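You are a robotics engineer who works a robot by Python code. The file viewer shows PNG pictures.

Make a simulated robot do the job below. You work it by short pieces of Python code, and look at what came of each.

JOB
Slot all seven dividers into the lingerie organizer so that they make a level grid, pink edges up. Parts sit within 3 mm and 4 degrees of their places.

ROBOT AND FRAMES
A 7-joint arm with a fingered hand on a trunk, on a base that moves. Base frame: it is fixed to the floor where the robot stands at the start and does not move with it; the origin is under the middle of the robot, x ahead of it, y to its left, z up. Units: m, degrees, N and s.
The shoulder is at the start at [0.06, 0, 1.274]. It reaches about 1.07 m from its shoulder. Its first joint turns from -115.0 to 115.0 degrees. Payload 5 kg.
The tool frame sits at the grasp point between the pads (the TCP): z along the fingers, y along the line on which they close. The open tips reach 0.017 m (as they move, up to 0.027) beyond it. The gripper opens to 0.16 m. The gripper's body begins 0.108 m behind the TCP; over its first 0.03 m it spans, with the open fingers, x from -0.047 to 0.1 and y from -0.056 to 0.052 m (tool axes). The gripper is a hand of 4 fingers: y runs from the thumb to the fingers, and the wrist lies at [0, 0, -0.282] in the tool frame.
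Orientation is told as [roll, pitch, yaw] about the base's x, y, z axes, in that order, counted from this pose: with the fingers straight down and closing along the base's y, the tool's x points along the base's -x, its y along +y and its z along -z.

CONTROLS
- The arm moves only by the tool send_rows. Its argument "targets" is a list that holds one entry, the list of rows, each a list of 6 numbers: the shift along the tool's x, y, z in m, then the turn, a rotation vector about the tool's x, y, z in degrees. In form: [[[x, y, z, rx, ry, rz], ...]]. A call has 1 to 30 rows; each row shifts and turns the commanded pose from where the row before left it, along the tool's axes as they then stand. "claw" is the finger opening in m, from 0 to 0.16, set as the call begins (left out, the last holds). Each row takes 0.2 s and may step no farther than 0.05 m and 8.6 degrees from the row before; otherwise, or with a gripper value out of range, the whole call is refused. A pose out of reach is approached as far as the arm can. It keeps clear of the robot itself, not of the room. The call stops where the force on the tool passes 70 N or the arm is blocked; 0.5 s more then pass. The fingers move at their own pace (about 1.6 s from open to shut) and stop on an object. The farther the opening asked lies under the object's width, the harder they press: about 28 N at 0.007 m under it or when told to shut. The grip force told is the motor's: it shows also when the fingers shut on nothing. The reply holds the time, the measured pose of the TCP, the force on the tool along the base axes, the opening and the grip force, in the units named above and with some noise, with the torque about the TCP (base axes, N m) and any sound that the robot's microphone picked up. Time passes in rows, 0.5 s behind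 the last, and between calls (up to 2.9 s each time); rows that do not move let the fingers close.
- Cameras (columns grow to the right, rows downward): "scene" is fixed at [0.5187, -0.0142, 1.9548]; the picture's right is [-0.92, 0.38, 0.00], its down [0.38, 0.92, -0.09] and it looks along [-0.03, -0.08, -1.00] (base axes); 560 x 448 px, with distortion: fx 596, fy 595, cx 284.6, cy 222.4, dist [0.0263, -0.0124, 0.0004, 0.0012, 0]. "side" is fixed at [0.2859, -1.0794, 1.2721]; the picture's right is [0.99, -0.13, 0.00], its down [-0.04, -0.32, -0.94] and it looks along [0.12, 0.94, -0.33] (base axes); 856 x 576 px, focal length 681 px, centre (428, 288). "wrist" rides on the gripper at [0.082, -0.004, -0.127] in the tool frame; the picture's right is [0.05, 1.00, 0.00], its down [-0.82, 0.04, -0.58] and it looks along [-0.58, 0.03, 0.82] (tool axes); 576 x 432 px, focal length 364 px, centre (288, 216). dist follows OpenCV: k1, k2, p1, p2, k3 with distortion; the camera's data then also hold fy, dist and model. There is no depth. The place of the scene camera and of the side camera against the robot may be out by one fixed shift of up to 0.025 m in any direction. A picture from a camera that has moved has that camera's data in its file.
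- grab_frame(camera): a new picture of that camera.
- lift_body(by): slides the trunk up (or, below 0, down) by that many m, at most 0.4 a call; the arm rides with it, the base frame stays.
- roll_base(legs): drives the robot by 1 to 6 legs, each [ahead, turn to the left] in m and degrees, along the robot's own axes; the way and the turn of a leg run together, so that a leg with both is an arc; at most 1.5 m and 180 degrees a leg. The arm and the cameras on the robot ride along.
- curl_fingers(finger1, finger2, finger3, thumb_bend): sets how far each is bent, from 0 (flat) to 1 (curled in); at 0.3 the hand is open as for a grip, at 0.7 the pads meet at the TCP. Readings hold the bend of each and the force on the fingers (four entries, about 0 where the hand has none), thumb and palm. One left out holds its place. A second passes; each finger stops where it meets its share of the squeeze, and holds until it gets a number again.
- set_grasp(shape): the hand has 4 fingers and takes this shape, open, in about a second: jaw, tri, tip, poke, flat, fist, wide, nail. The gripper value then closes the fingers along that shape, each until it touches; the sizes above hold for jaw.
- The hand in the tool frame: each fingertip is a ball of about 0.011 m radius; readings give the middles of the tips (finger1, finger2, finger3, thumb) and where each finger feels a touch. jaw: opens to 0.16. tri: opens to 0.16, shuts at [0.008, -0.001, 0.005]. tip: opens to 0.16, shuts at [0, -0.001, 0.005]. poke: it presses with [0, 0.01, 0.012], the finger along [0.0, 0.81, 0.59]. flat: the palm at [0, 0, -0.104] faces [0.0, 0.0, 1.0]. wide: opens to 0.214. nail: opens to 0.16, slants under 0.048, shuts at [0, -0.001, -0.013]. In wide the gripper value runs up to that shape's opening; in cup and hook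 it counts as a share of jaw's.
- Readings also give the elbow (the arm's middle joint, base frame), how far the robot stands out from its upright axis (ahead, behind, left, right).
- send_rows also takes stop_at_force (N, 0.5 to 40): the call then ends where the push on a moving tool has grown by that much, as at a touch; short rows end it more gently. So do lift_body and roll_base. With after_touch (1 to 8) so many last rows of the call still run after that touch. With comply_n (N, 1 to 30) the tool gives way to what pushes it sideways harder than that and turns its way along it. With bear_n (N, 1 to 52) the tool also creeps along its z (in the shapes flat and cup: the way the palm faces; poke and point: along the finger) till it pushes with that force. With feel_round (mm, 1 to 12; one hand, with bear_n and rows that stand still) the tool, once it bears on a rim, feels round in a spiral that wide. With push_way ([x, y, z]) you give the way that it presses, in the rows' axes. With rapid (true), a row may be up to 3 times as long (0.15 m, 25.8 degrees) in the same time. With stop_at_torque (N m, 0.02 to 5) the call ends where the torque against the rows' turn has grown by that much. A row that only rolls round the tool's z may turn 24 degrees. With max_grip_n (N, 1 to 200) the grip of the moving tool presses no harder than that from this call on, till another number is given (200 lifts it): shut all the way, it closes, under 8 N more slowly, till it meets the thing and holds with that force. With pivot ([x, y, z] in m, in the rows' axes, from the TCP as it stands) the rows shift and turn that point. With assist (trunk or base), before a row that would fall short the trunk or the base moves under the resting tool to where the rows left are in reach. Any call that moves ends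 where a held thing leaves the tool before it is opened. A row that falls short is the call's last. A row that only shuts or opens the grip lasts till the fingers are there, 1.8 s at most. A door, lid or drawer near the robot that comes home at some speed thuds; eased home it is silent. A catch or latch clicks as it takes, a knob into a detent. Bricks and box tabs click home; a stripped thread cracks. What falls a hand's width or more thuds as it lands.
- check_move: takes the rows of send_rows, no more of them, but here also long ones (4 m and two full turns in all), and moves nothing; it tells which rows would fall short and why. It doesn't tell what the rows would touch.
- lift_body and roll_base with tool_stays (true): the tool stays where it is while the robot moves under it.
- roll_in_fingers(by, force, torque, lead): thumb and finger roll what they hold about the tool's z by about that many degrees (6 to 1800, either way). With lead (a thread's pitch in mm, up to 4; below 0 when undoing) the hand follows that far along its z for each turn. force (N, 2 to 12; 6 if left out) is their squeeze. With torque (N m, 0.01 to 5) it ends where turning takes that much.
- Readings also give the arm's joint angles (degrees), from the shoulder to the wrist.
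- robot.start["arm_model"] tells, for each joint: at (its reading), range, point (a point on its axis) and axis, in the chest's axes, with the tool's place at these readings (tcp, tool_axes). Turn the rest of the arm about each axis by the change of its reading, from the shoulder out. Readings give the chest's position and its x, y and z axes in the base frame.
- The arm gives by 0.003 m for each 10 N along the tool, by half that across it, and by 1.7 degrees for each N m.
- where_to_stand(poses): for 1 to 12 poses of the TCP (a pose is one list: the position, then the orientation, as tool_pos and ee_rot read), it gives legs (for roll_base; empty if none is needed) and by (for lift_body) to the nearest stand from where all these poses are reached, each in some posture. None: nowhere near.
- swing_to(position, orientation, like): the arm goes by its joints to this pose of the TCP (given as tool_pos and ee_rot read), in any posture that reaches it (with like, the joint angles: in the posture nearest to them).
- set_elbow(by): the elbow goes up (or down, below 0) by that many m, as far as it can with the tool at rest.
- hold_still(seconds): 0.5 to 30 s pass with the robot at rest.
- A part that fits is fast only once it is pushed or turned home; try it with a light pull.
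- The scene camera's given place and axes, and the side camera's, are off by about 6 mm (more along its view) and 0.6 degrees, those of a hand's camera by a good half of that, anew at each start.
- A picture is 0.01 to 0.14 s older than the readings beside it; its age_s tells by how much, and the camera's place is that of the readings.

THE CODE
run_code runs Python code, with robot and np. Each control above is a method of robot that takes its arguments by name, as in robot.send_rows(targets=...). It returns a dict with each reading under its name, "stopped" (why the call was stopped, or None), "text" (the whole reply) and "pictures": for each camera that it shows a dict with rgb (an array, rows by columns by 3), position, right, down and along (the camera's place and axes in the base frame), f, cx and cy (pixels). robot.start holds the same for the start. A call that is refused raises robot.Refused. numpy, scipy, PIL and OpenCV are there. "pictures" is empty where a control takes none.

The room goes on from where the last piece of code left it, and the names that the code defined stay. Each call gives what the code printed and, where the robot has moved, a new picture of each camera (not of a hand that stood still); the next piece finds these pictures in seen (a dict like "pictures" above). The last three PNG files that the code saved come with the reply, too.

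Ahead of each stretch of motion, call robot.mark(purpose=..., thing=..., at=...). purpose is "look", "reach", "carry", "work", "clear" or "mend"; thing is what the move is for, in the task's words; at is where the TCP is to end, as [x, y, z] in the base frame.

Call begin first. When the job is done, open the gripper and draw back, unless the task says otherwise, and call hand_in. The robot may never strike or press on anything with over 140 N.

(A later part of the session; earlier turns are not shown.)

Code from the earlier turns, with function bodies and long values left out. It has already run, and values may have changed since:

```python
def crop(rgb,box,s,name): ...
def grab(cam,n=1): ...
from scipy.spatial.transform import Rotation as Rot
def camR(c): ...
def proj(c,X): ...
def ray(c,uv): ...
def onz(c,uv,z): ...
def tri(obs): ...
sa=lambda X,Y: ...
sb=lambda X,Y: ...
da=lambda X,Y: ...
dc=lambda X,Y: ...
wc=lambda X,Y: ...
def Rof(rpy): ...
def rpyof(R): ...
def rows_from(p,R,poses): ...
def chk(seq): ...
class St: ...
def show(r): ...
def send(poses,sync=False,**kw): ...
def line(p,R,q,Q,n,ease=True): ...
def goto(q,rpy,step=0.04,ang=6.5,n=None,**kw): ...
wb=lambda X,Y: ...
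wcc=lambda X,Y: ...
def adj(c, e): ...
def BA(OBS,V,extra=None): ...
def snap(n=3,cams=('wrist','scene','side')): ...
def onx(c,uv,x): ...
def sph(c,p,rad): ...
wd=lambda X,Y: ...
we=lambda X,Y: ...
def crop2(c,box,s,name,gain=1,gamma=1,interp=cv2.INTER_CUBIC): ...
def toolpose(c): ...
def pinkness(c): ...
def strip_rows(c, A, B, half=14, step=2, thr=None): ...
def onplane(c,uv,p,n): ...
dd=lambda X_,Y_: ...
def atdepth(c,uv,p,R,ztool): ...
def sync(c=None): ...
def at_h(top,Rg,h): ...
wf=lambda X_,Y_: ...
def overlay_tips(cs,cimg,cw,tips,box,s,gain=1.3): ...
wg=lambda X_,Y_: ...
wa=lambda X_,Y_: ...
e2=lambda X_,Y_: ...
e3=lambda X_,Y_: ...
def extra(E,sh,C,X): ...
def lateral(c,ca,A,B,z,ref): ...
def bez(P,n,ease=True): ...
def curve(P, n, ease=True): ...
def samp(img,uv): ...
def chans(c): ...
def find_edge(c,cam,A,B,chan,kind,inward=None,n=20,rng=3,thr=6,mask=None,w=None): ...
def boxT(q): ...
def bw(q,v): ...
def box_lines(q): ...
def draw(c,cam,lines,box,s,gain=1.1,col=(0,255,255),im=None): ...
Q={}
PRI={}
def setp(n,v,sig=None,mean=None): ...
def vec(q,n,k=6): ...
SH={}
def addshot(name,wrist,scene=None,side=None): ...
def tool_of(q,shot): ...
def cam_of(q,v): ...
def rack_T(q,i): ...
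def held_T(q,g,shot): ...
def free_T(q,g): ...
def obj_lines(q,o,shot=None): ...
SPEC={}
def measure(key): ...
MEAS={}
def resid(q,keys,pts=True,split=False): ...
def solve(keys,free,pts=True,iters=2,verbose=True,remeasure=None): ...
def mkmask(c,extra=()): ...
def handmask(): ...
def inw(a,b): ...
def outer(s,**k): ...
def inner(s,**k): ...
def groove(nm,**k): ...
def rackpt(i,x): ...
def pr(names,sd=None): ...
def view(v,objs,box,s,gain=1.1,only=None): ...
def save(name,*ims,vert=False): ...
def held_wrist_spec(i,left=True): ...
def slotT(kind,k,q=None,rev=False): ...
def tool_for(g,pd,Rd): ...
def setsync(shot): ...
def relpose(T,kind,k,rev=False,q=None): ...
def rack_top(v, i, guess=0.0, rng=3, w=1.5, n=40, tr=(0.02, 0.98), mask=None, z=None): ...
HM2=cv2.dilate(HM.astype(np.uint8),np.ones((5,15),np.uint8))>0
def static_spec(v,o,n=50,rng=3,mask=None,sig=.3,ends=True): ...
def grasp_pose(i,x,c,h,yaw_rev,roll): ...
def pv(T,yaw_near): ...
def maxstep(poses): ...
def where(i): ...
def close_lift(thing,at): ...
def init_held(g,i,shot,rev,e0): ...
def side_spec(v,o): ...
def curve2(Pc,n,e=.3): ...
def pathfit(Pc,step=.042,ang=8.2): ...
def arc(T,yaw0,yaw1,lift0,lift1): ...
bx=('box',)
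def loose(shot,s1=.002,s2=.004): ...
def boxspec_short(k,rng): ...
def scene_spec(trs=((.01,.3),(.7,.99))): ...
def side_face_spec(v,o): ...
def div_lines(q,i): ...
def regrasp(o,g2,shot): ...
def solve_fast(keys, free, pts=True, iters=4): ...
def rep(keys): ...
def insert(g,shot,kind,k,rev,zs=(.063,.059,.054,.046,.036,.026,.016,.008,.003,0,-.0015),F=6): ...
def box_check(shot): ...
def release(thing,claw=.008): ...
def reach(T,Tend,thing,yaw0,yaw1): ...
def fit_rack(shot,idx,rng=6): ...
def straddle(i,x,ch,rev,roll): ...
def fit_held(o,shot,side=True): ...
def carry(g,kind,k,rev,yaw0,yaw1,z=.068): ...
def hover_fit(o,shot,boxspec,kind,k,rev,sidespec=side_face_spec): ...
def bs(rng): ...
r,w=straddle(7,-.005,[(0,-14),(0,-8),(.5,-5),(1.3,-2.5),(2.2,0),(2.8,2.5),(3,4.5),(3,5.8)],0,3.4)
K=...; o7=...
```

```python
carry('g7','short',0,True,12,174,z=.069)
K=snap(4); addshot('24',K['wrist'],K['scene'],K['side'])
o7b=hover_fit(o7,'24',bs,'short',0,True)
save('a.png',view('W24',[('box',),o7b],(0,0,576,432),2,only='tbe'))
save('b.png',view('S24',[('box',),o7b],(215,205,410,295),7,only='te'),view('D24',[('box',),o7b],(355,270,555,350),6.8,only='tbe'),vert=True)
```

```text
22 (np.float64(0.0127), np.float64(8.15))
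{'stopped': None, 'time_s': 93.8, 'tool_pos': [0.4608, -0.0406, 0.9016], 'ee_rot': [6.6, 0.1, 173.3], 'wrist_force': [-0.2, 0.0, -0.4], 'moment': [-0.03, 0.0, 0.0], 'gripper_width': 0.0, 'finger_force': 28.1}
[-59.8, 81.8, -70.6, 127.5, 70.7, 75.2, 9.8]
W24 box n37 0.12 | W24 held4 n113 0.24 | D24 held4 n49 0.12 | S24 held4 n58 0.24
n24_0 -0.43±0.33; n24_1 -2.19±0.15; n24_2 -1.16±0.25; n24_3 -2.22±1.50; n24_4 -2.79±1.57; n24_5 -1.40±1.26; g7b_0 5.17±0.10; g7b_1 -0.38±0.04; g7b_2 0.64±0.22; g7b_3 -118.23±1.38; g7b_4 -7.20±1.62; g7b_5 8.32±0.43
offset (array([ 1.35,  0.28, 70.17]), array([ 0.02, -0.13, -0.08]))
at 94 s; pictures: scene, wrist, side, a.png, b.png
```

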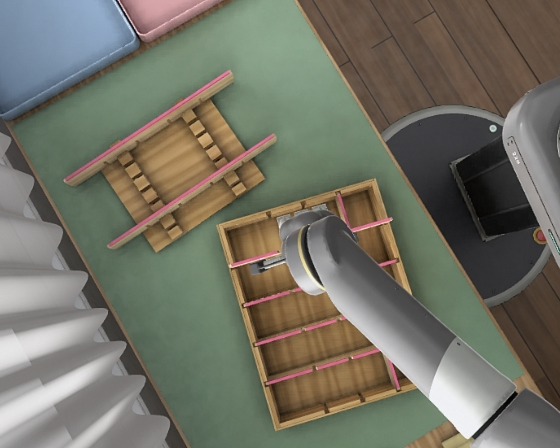

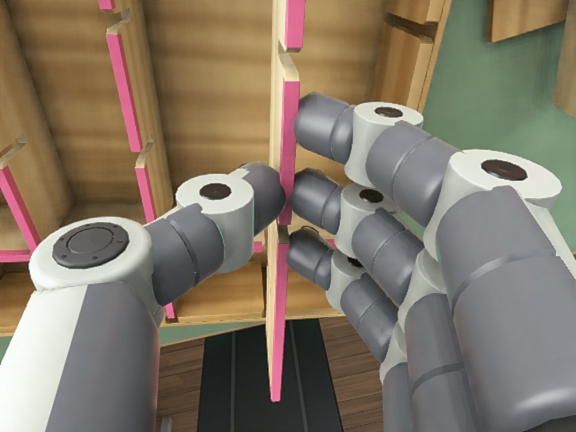

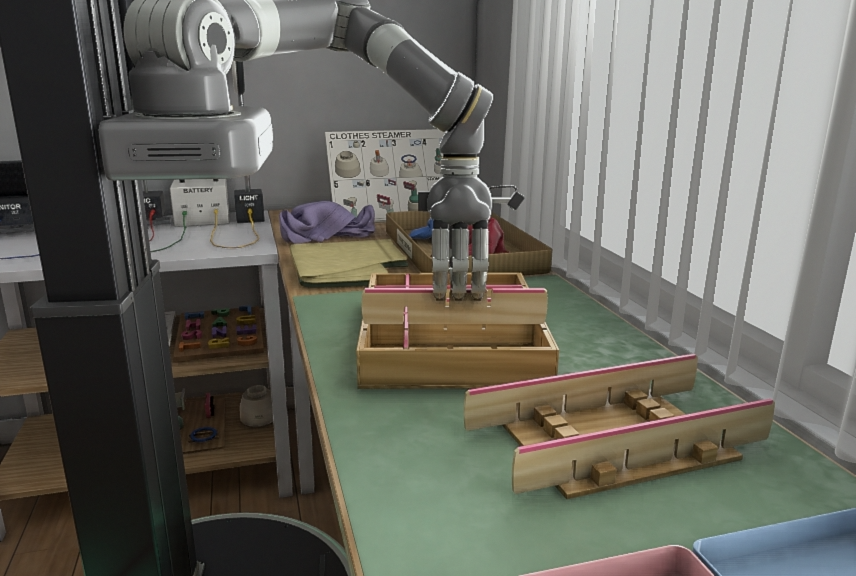

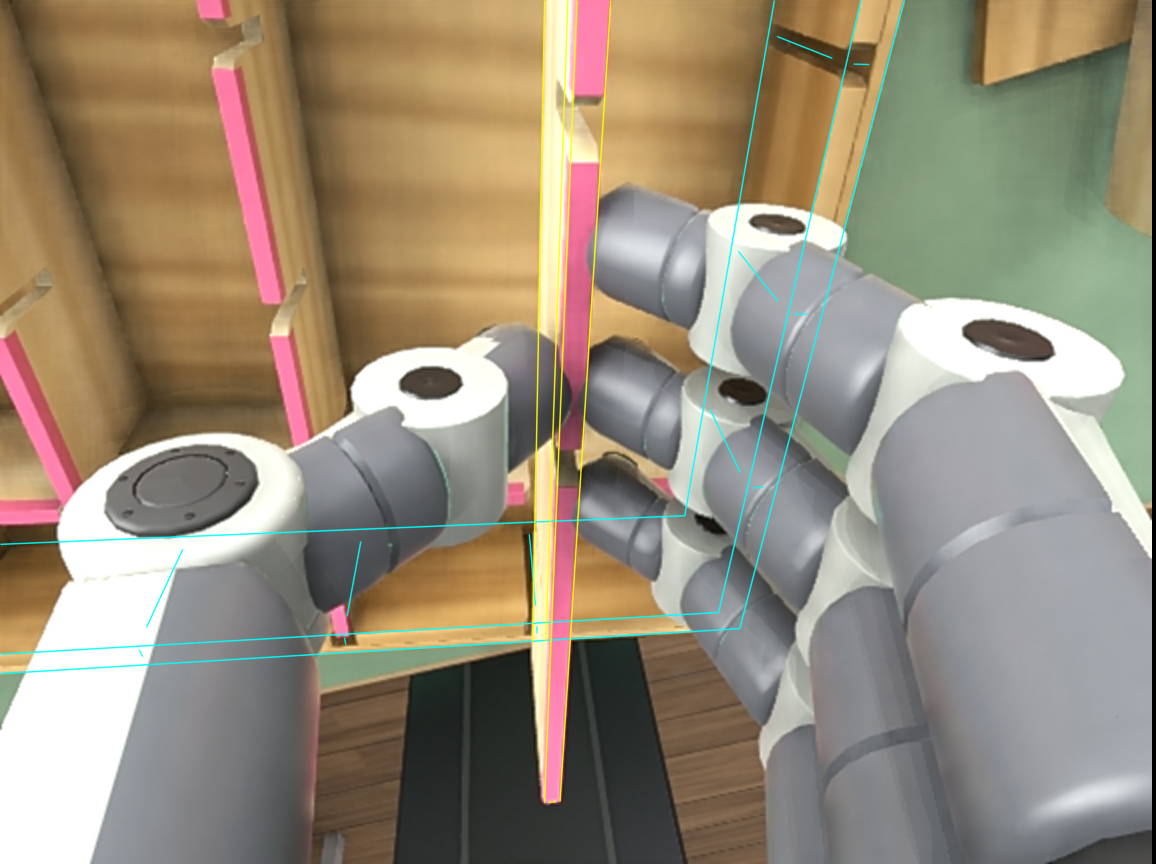

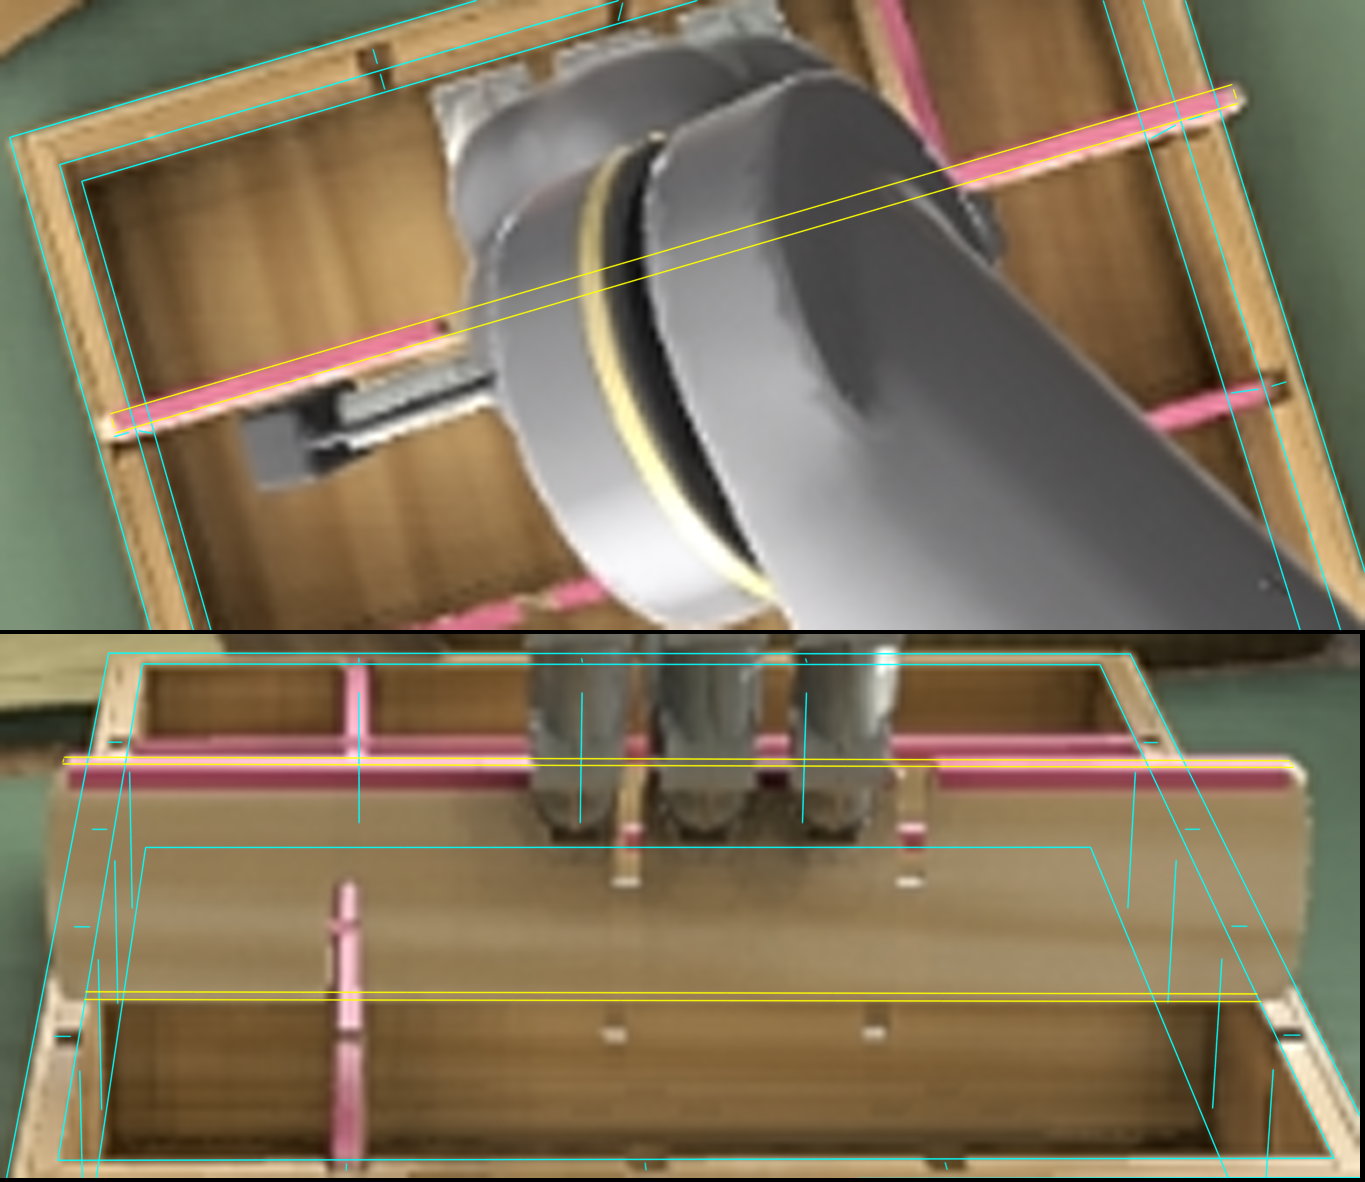

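```python
r=insert('g7b','24','short',0,True,zs=(.067,.063,.059,.054,.046,.036,.026,.016,.008,.003,0,-.002)); print(r['text'][-200:])
K=snap(3); addshot('25',K['wrist'],K['scene'],K['side']); print(relpose(held_T(Q,'g7b','25'),'short',0,True))
save('b.png',view('D25',[],(350,250,570,370),6))
box_check('25')
for i,g in [(1,0),(6,0)]: print(i,rack_top('S25',i,g))
save('a.png',view('D25',[],(405,240,505,345),11))
```

```text
{'stopped': None, 'time_s': 97.2, 'tool_pos': [0.4629, -0.0411, 0.8303], 'ee_rot': [6.9, 0.6, 173.7], 'wrist_force': [1.0, 1.4, 3.3], 'moment': [-0.03, 0.04, -0.06], 'gripper_width': 0.0, 'finger_force': 28.0}
[9.6, 8.7, 8.9, 0.0, 27.6, 0.1]
ot x, y, heading: [0.0003, 0.0001, -0.2]
stands out: [0.571, 0.302, 0.393, 0.345]
chest position: [0.0003, 0.0002, 1.2805]
chest axes: [[1.0, 0.0, 0.0002], [0.0, 1.0, -0.0002], [-0.0002, 0.0002, 1.0]]
(array([ 0.12, -2.66,  0.93]), array([0.22, 0.17, 0.33]))
box shift mm 0.28 -0.07 deg 0.024 104
1 (np.float64(0.28), np.float64(-0.02), 40)
6 (np.float64(-0.18), np.float64(-0.02), 40)
at 97 s; pictures: scene, wrist, side, b.png, a.png
```

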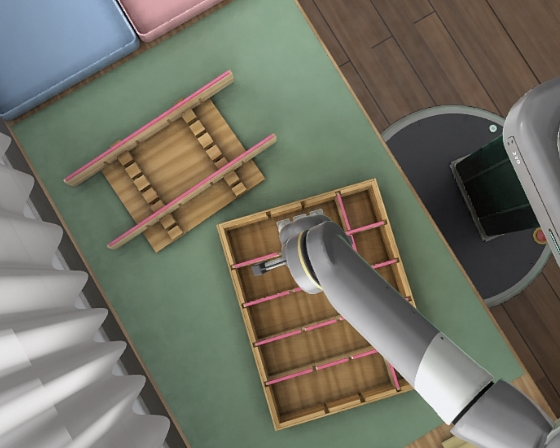

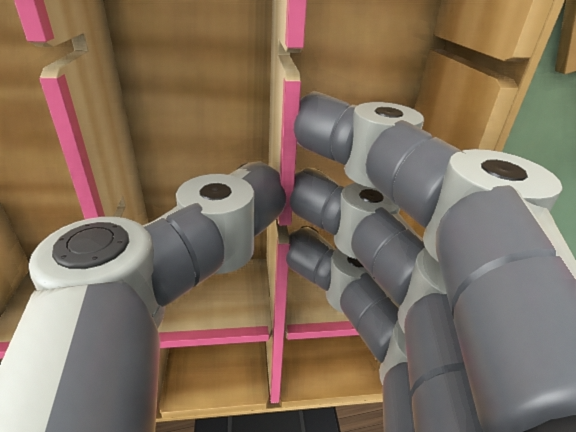

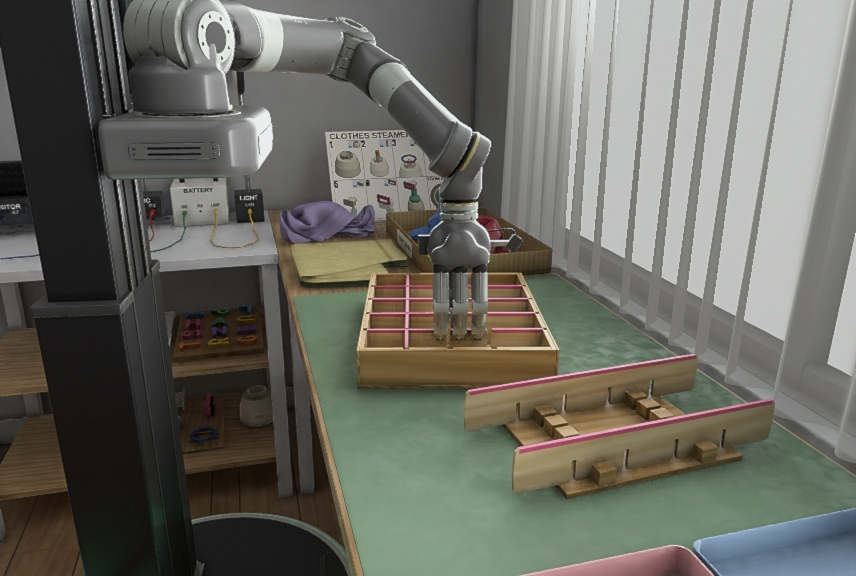

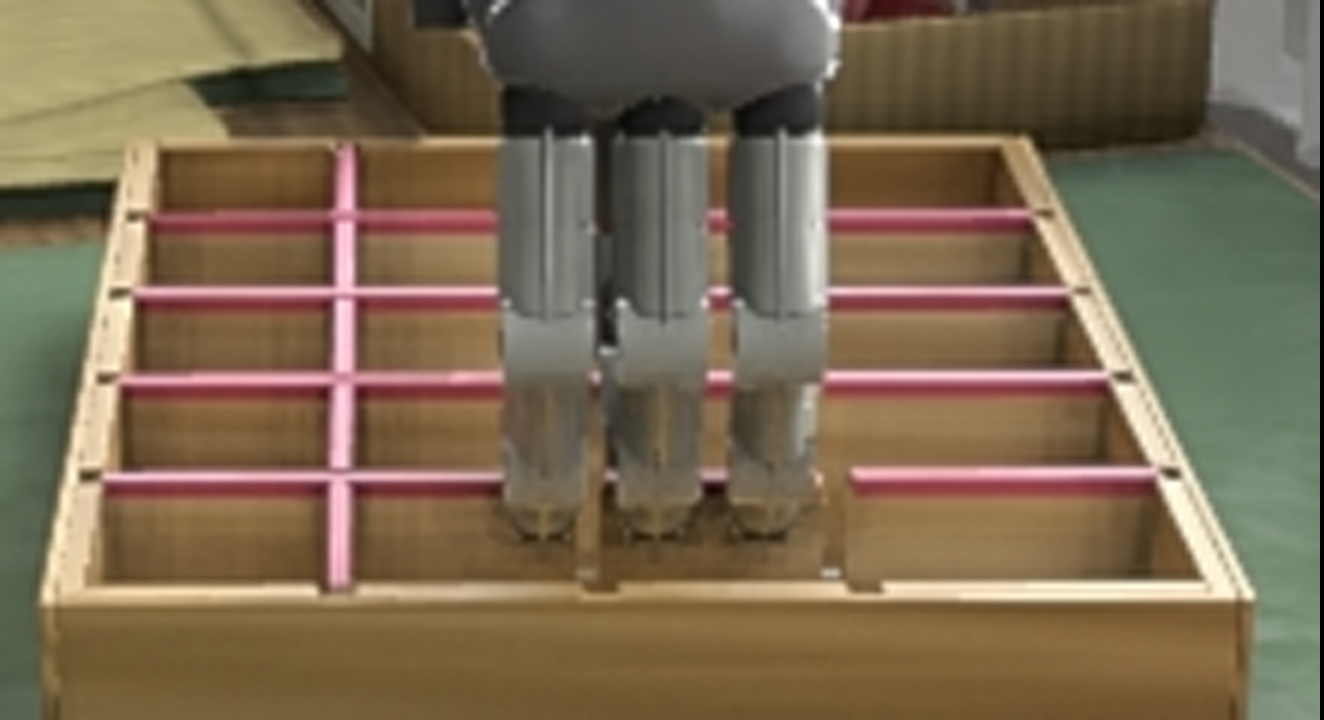

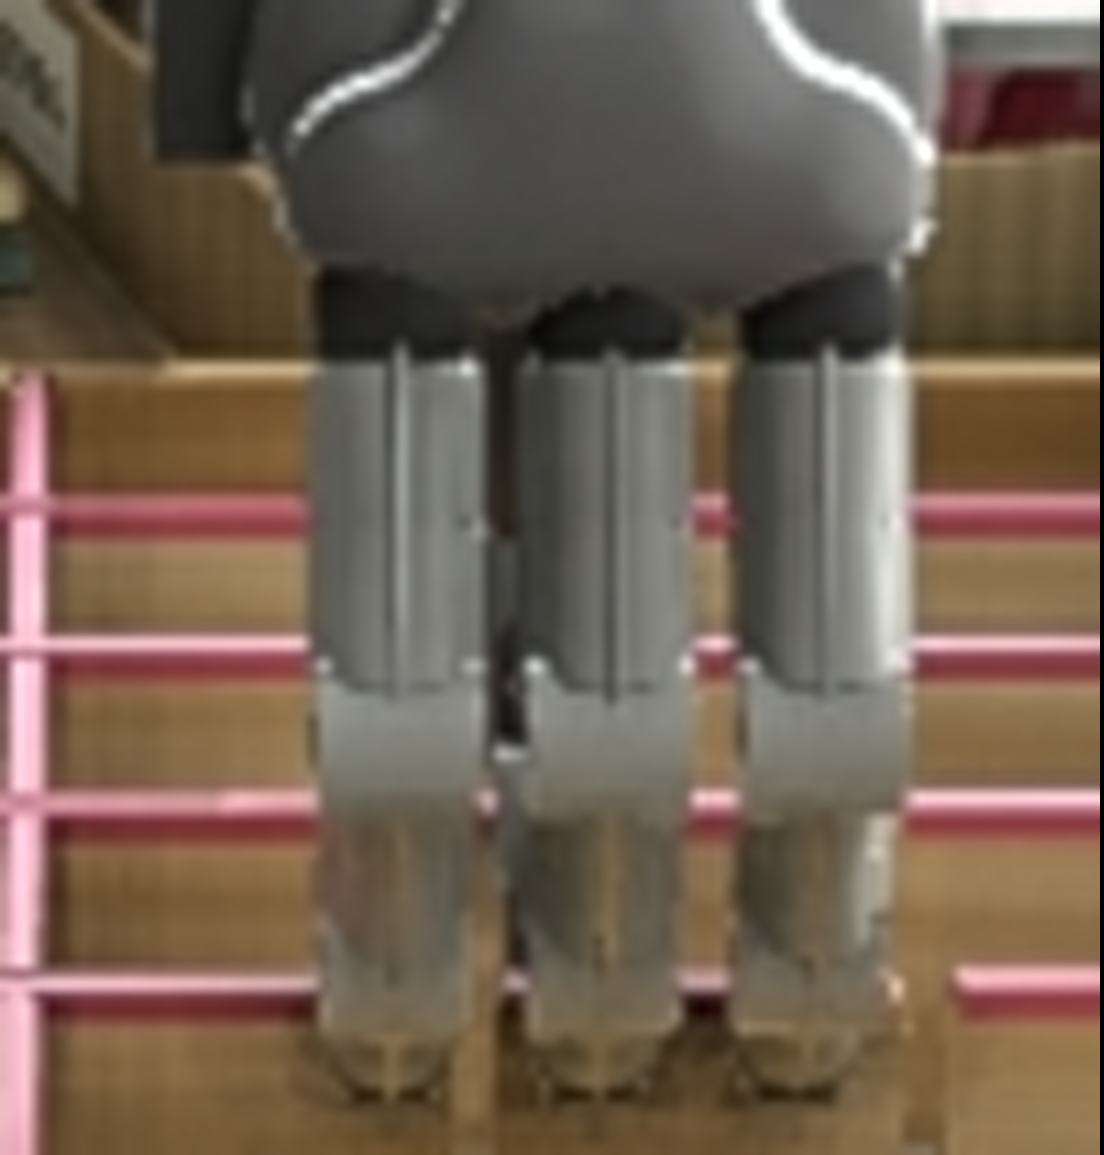

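```python
release('short divider')
reach(grasp_pose(6,-.0211,0,-.022,1,5.8),grasp_pose(6,-.0211,0,.0045,1,5.8),'long divider with bottom slots',174,192)
K=snap(4); addshot('26',K['wrist'],K['scene'],K['side'])
fit_rack('26',[6],7); print(where(6))
save('a.png',view('W26',[('rack',6),('rack',1),bx],(0,0,576,432),2,only='tse'))
save('b.png',view('W14',[],(150,0,500,50),4,gain=1.5),view('W18',[],(100,0,450,50),4,gain=1.5),view('W26',[],(150,0,500,70),4,gain=1.5),vert=True)
```

```text
{'stopped': None, 'time_s': 99.3, 'tool_pos': [0.463, -0.0432, 0.86], 'ee_rot': [6.9, 0.6, 173.7], 'wrist_force': [0.1, 0.4, -0.5], 'moment': [0.01, 0.03, 0.0], 'gripper_width': 0.0073, 'finger_force': 0.0}
9 (np.float64(0.0426), np.float64(2.65))
{'stopped': None, 'time_s': 101.7, 'tool_pos': [0.6023, -0.23, 0.8555], 'ee_rot': [5.5, -0.2, -168.3], 'wrist_force': [0.7, 0.4, -0.2], 'moment': [0.0, 0.01, -0.02], 'gripper_width': 0.0073, 'finger_force': 0.0}
[-24.2, 89.1, -69.3, 93.3, 68.0, 75.3, -11.4]
W26 rack6 n47 0.11
n26_0 -0.45±1.01; n26_1 -1.18±0.26; n26_2 0.41±0.71; n26_3 -1.15±2.93; n26_4 0.92±2.79; n26_5 1.83±0.61
(array([-22. ,  -5. , -17.6]), array([   5.65,   -0.24, -168.08]))
at 102 s; pictures: scene, wrist, side, a.png, b.png
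```

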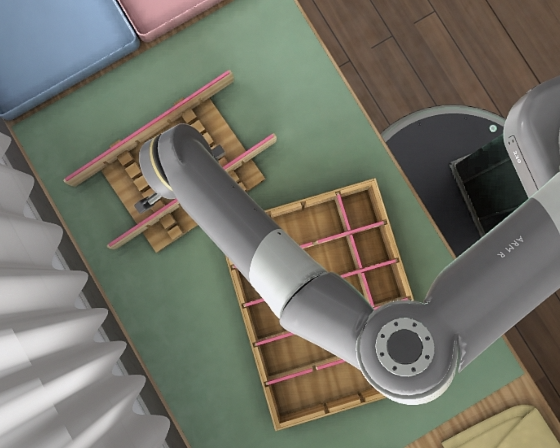

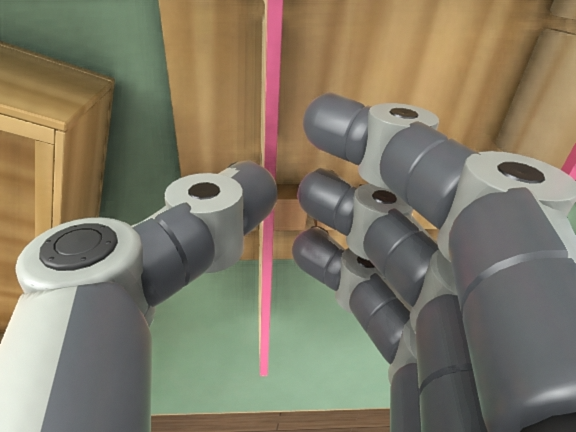

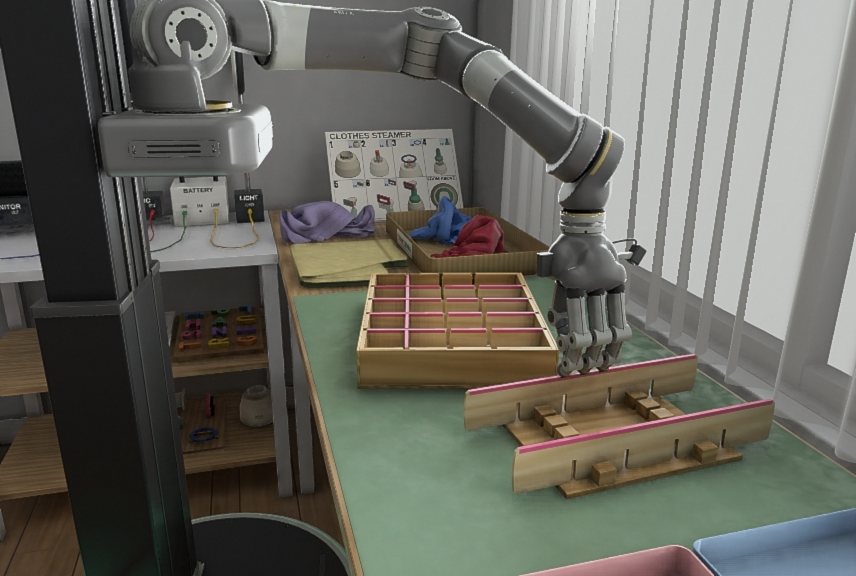

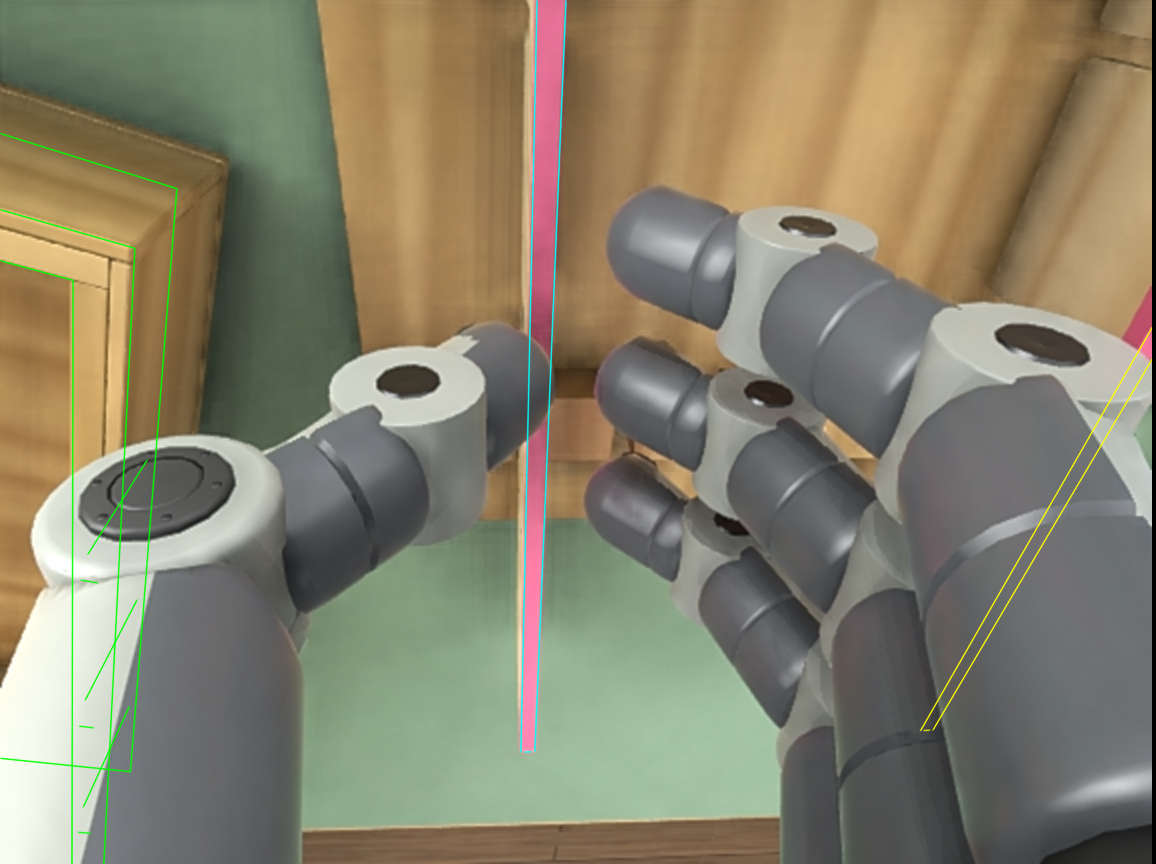

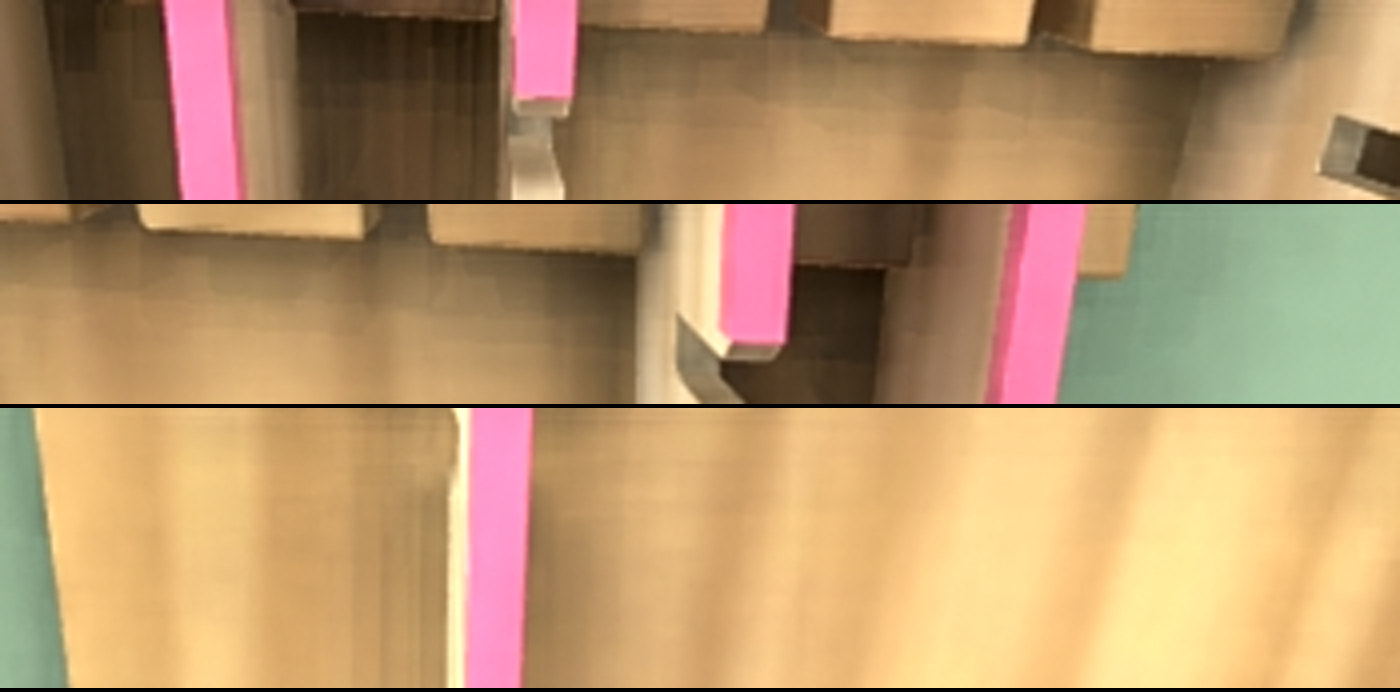

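```python
def fit_rack2(shot,idx,boxspec=None):
    v='W'+shot; loose(shot,.0012,.003); free=[f'n{shot}_{j}' for j in range(6)]; SH[shot]['mask']=HM2
    for rg in (4,3,2):
        keys=[]
        for i in idx: k=(v,('rack',i)); SPEC[k]=static_spec(v,('rack',i),mask=HM2,rng=rg,n=70); keys.append(k)
        if boxspec: SPEC[(v,bx)]=boxspec(rg); keys.append((v,bx))
        for k in keys: MEAS[k]=measure(k)
        sd=solve_fast(keys,free,pts=False,iters=5)
    rep(keys); pr(free,sd); setsync(shot)
fit_rack2('26',[6,1],lambda rg:[('ox+','L',1,dict(inward=inw('ox+','ox-'),n=150,rng=rg,thr=5,tr=(0.005,.5))),inner('x+',n=150,rng=rg,tr=(.003,.5)),('oy-','L',1,dict(inward=inw('oy-','oy+'),n=80,rng=rg,thr=5,tr=(.5,.995))),inner('y-',n=80,rng=rg,tr=(.5,.995))])
print(where(6))
save('a.png',view('W26',[bx],(0,30,160,230),5),view('W26',[('rack',6)],(240,330,290,400),10,only='te'))
```

```text
W26 rack6 n64 0.11 | W26 rack1 n1 0.20 | W26 box n70 0.47
n26_0 -1.39±0.08; n26_1 -1.38±0.06; n26_2 -0.20±0.08; n26_3 -4.54±0.94; n26_4 0.83±1.47; n26_5 1.45±0.56
(array([-23.,  -5., -17.]), array([   5.84,   -0.27, -168.1 ]))
at 102 s; pictures: a.png
```

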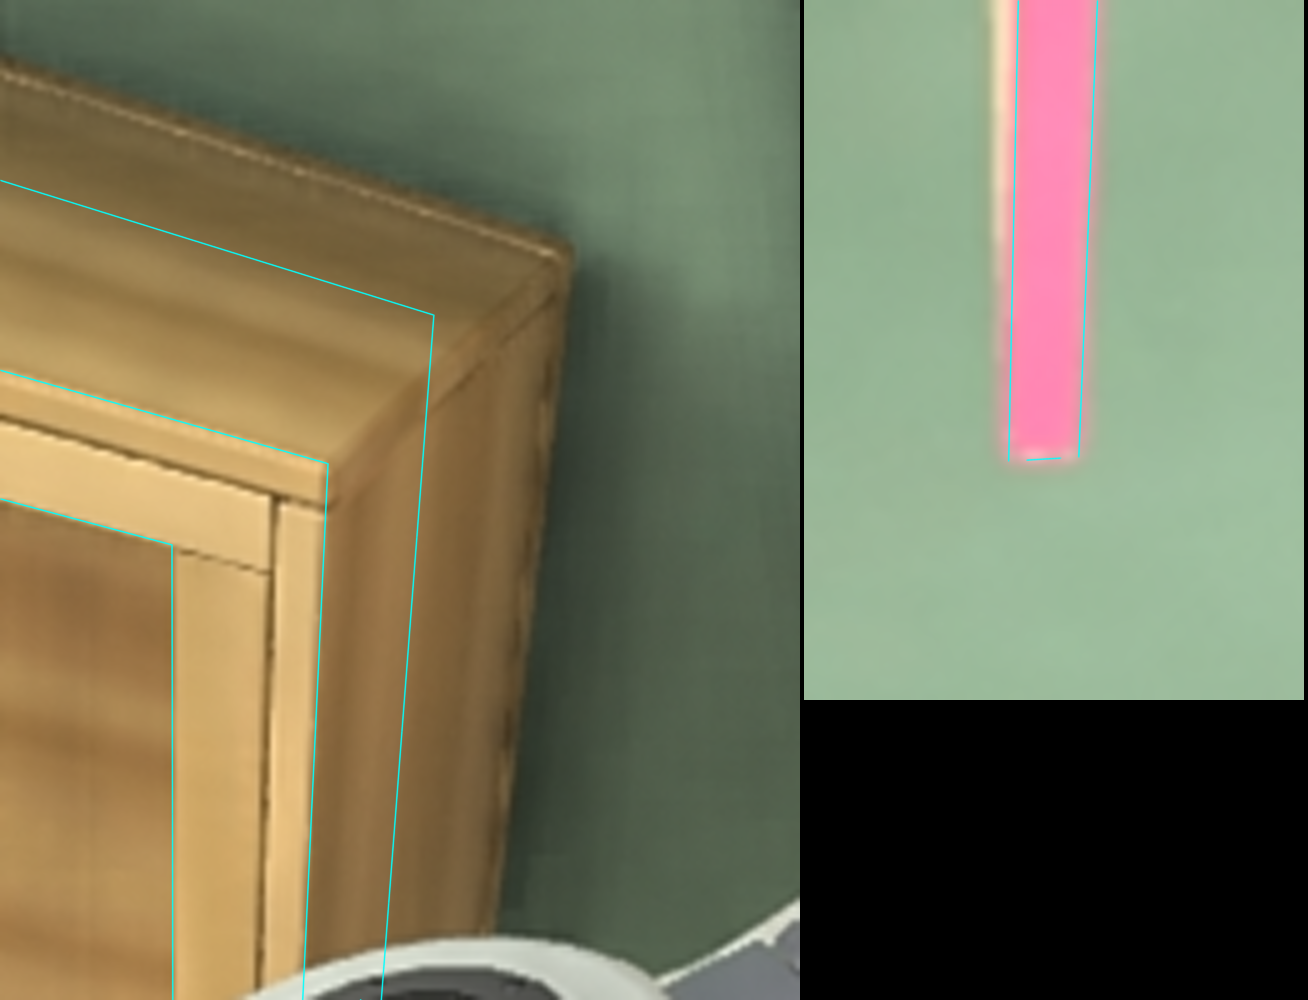

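```python
def straddle_free(i,x,ch,rev,roll):
    poses=[grasp_pose(i,x,c*1e-3,h*1e-3,rev,roll) for c,h in ch]
    r=send(poses,stop_at_force=7); show(r); print(r['finger forces'],r.get('touch'))
    c=grab('wrist',2); sync(c); w=where(i); print(w); return r,w
r,w=straddle_free(6,-.0211,[(-1.5,-15),(0,-11),(0,-6),(0,-1),(0,3),(0,4.8)],1,5.8)
if 'stopped in' not in r['text'] and 2.5<w[0][2]<8:
    close_lift('long divider with bottom slots',slotT('long',1)[0])
    K=snap(4); addshot('27',K['wrist'],K['scene'],K['side'])
    init_held('g6',6,'27',0,[-.0211,.0000,.000,np.radians(-6),0.0,0.002]); o6=('held',6,'g6')
    PRI['g6_0']=(-.0211,.001); PRI['g6_2']=(0,.001); PRI['g6_4']=(0,.006)
    _ss=side_spec
    def fit_held_long(o,shot):
        g=o[2]; keys=[('W'+shot,o)]; SPEC[keys[0]]=held_wrist_spec(o[1]); loose(shot,.0008,.0025)
        free=[f'{g}_{j}' for j in range(6)]+[f'n{shot}_{j}' for j in range(6)]
        for it in range(4):
            if it==2:
                keys.append(('D'+shot,o)); SPEC[keys[1]]=side_face_spec('D'+shot,o)
            for k in keys: MEAS[k]=measure(k)
            sd=solve_fast(keys,free,pts=False,iters=4)
        rep(keys); pr(free[:6],sd); setsync(shot)
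    fit_held_long(o6,'27')
    save('b.png',view('W27',[o6],(255,0,320,216),3,only='tbse'),view('W27',[o6],(245,216,310,432),3,only='tbse'),view('D27',[o6],(455,270,725,410),3.3,only='tb'))
```

```text
{'stopped': None, 'time_s': 103.2, 'tool_pos': [0.6002, -0.2229, 0.8333], 'ee_rot': [5.3, 0.4, -168.3], 'wrist_force': [-0.6, -0.1, 0.5], 'moment': [-0.02, 0.03, -0.01], 'gripper_width': 0.0073, 'finger_force': 0.0}
[0.0, 0.0, 0.0, 0.0, 0.1, 0.0] None
(array([-21.2,   3.2,   5.2]), array([   5.39,    0.35, -168.16]))
[8.9, 7.6, 7.8, 0.1, 24.0, 0.0] 0.002 [[0.0301, 0.0023, 0.0055], [0.0003, 0.0022, 0.005], [-0.0301, 0.002, 0.0048], [-0.0003, -0.0029, 0.0048]]
{'stopped': None, 'time_s': 106.3, 'tool_pos': [0.6021, -0.2232, 0.9232], 'ee_rot': [5.3, 0.3, -168.3], 'wrist_force': [0.7, 0.0, -0.4], 'moment': [-0.05, 0.02, 0.02], 'gripper_width': 0.002, 'finger_force': 28.0}
[8.8, 7.6, 8.4, 0.1, 24.6, 0.1]
W27 held6 n97 0.13 | D27 held6 n46 0.05
g6_0 -21.62±0.64; g6_1 -0.58±0.04; g6_2 0.40±0.44; g6_3 -93.59±1.44; g6_4 -6.71±2.21; g6_5 7.36±0.41
at 106 s; pictures: scene, wrist, side, b.png
```

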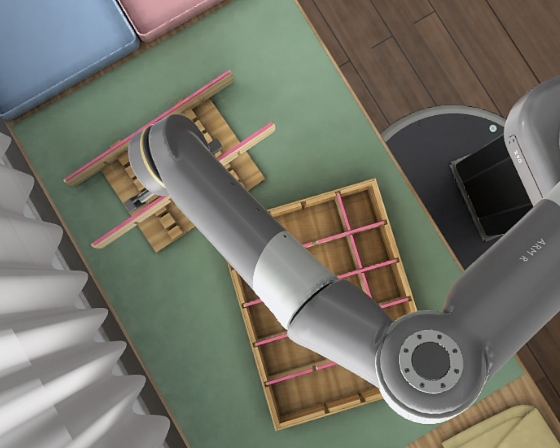

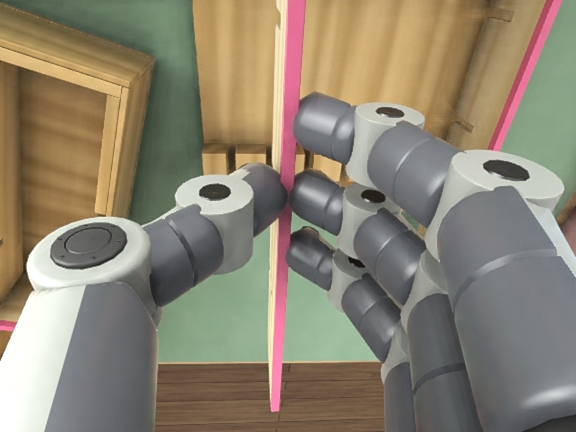

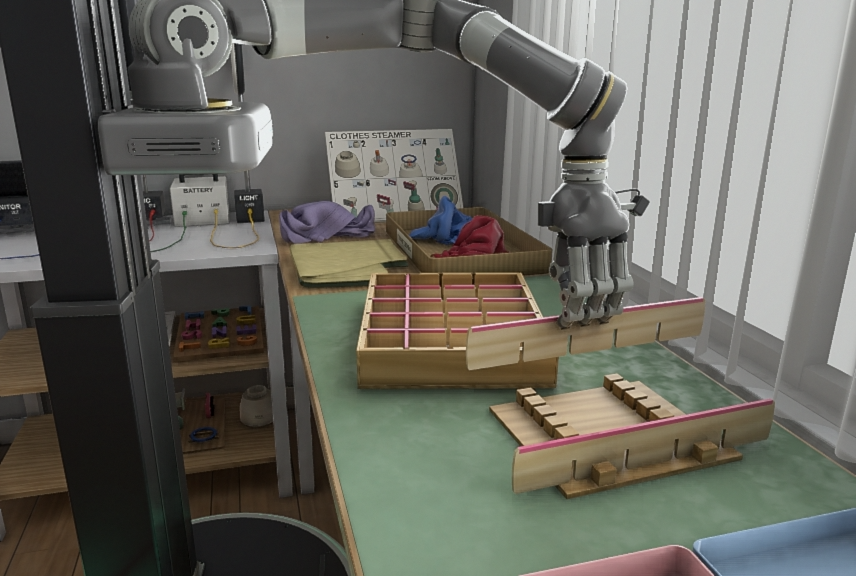

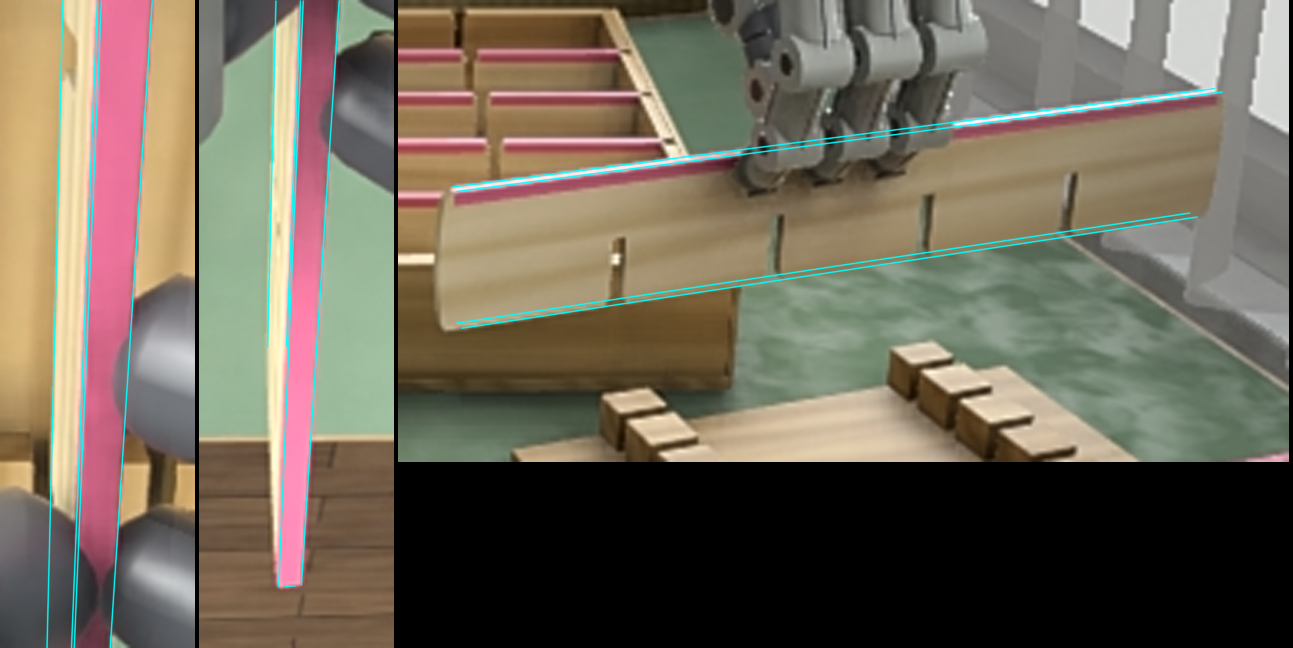

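```python
carry('g6','long',1,True,192,264,z=.069)
K=snap(4); addshot('28',K['wrist'],K['scene'],K['side'])
PL=[]
for k in range(4):
    p_,R_=slotT('short',k); e=np.r_[p_,Rot.from_matrix(R_).as_euler('xyz')]
    for j in range(6): setp(f'p{k}_{j}',e[j],[.0005,.0005,.0005,.01,.002,.003][j])
    PL.append(('free',2,f'p{k}'))
save('a.png',view('W28',[bx,o6]+PL,(0,0,576,432),2.2,only='tbse'))
save('b.png',view('D28',[],(415,230,500,365),7),view('S28',[],(270,170,385,430),3.6))
```

```text
11 (np.float64(0.042), np.float64(8.1))
{'stopped': None, 'time_s': 109.1, 'tool_pos': [0.4551, 0.0494, 0.9026], 'ee_rot': [5.1, 0.5, -96.9], 'wrist_force': [-0.2, 0.0, -0.3], 'moment': [0.01, -0.03, -0.02], 'gripper_width': 0.0021, 'finger_force': 28.4}
[-64.6, 66.6, -61.9, 132.8, 79.5, 60.6, -75.2]
at 109 s; pictures: scene, wrist, side, a.png, b.png
```

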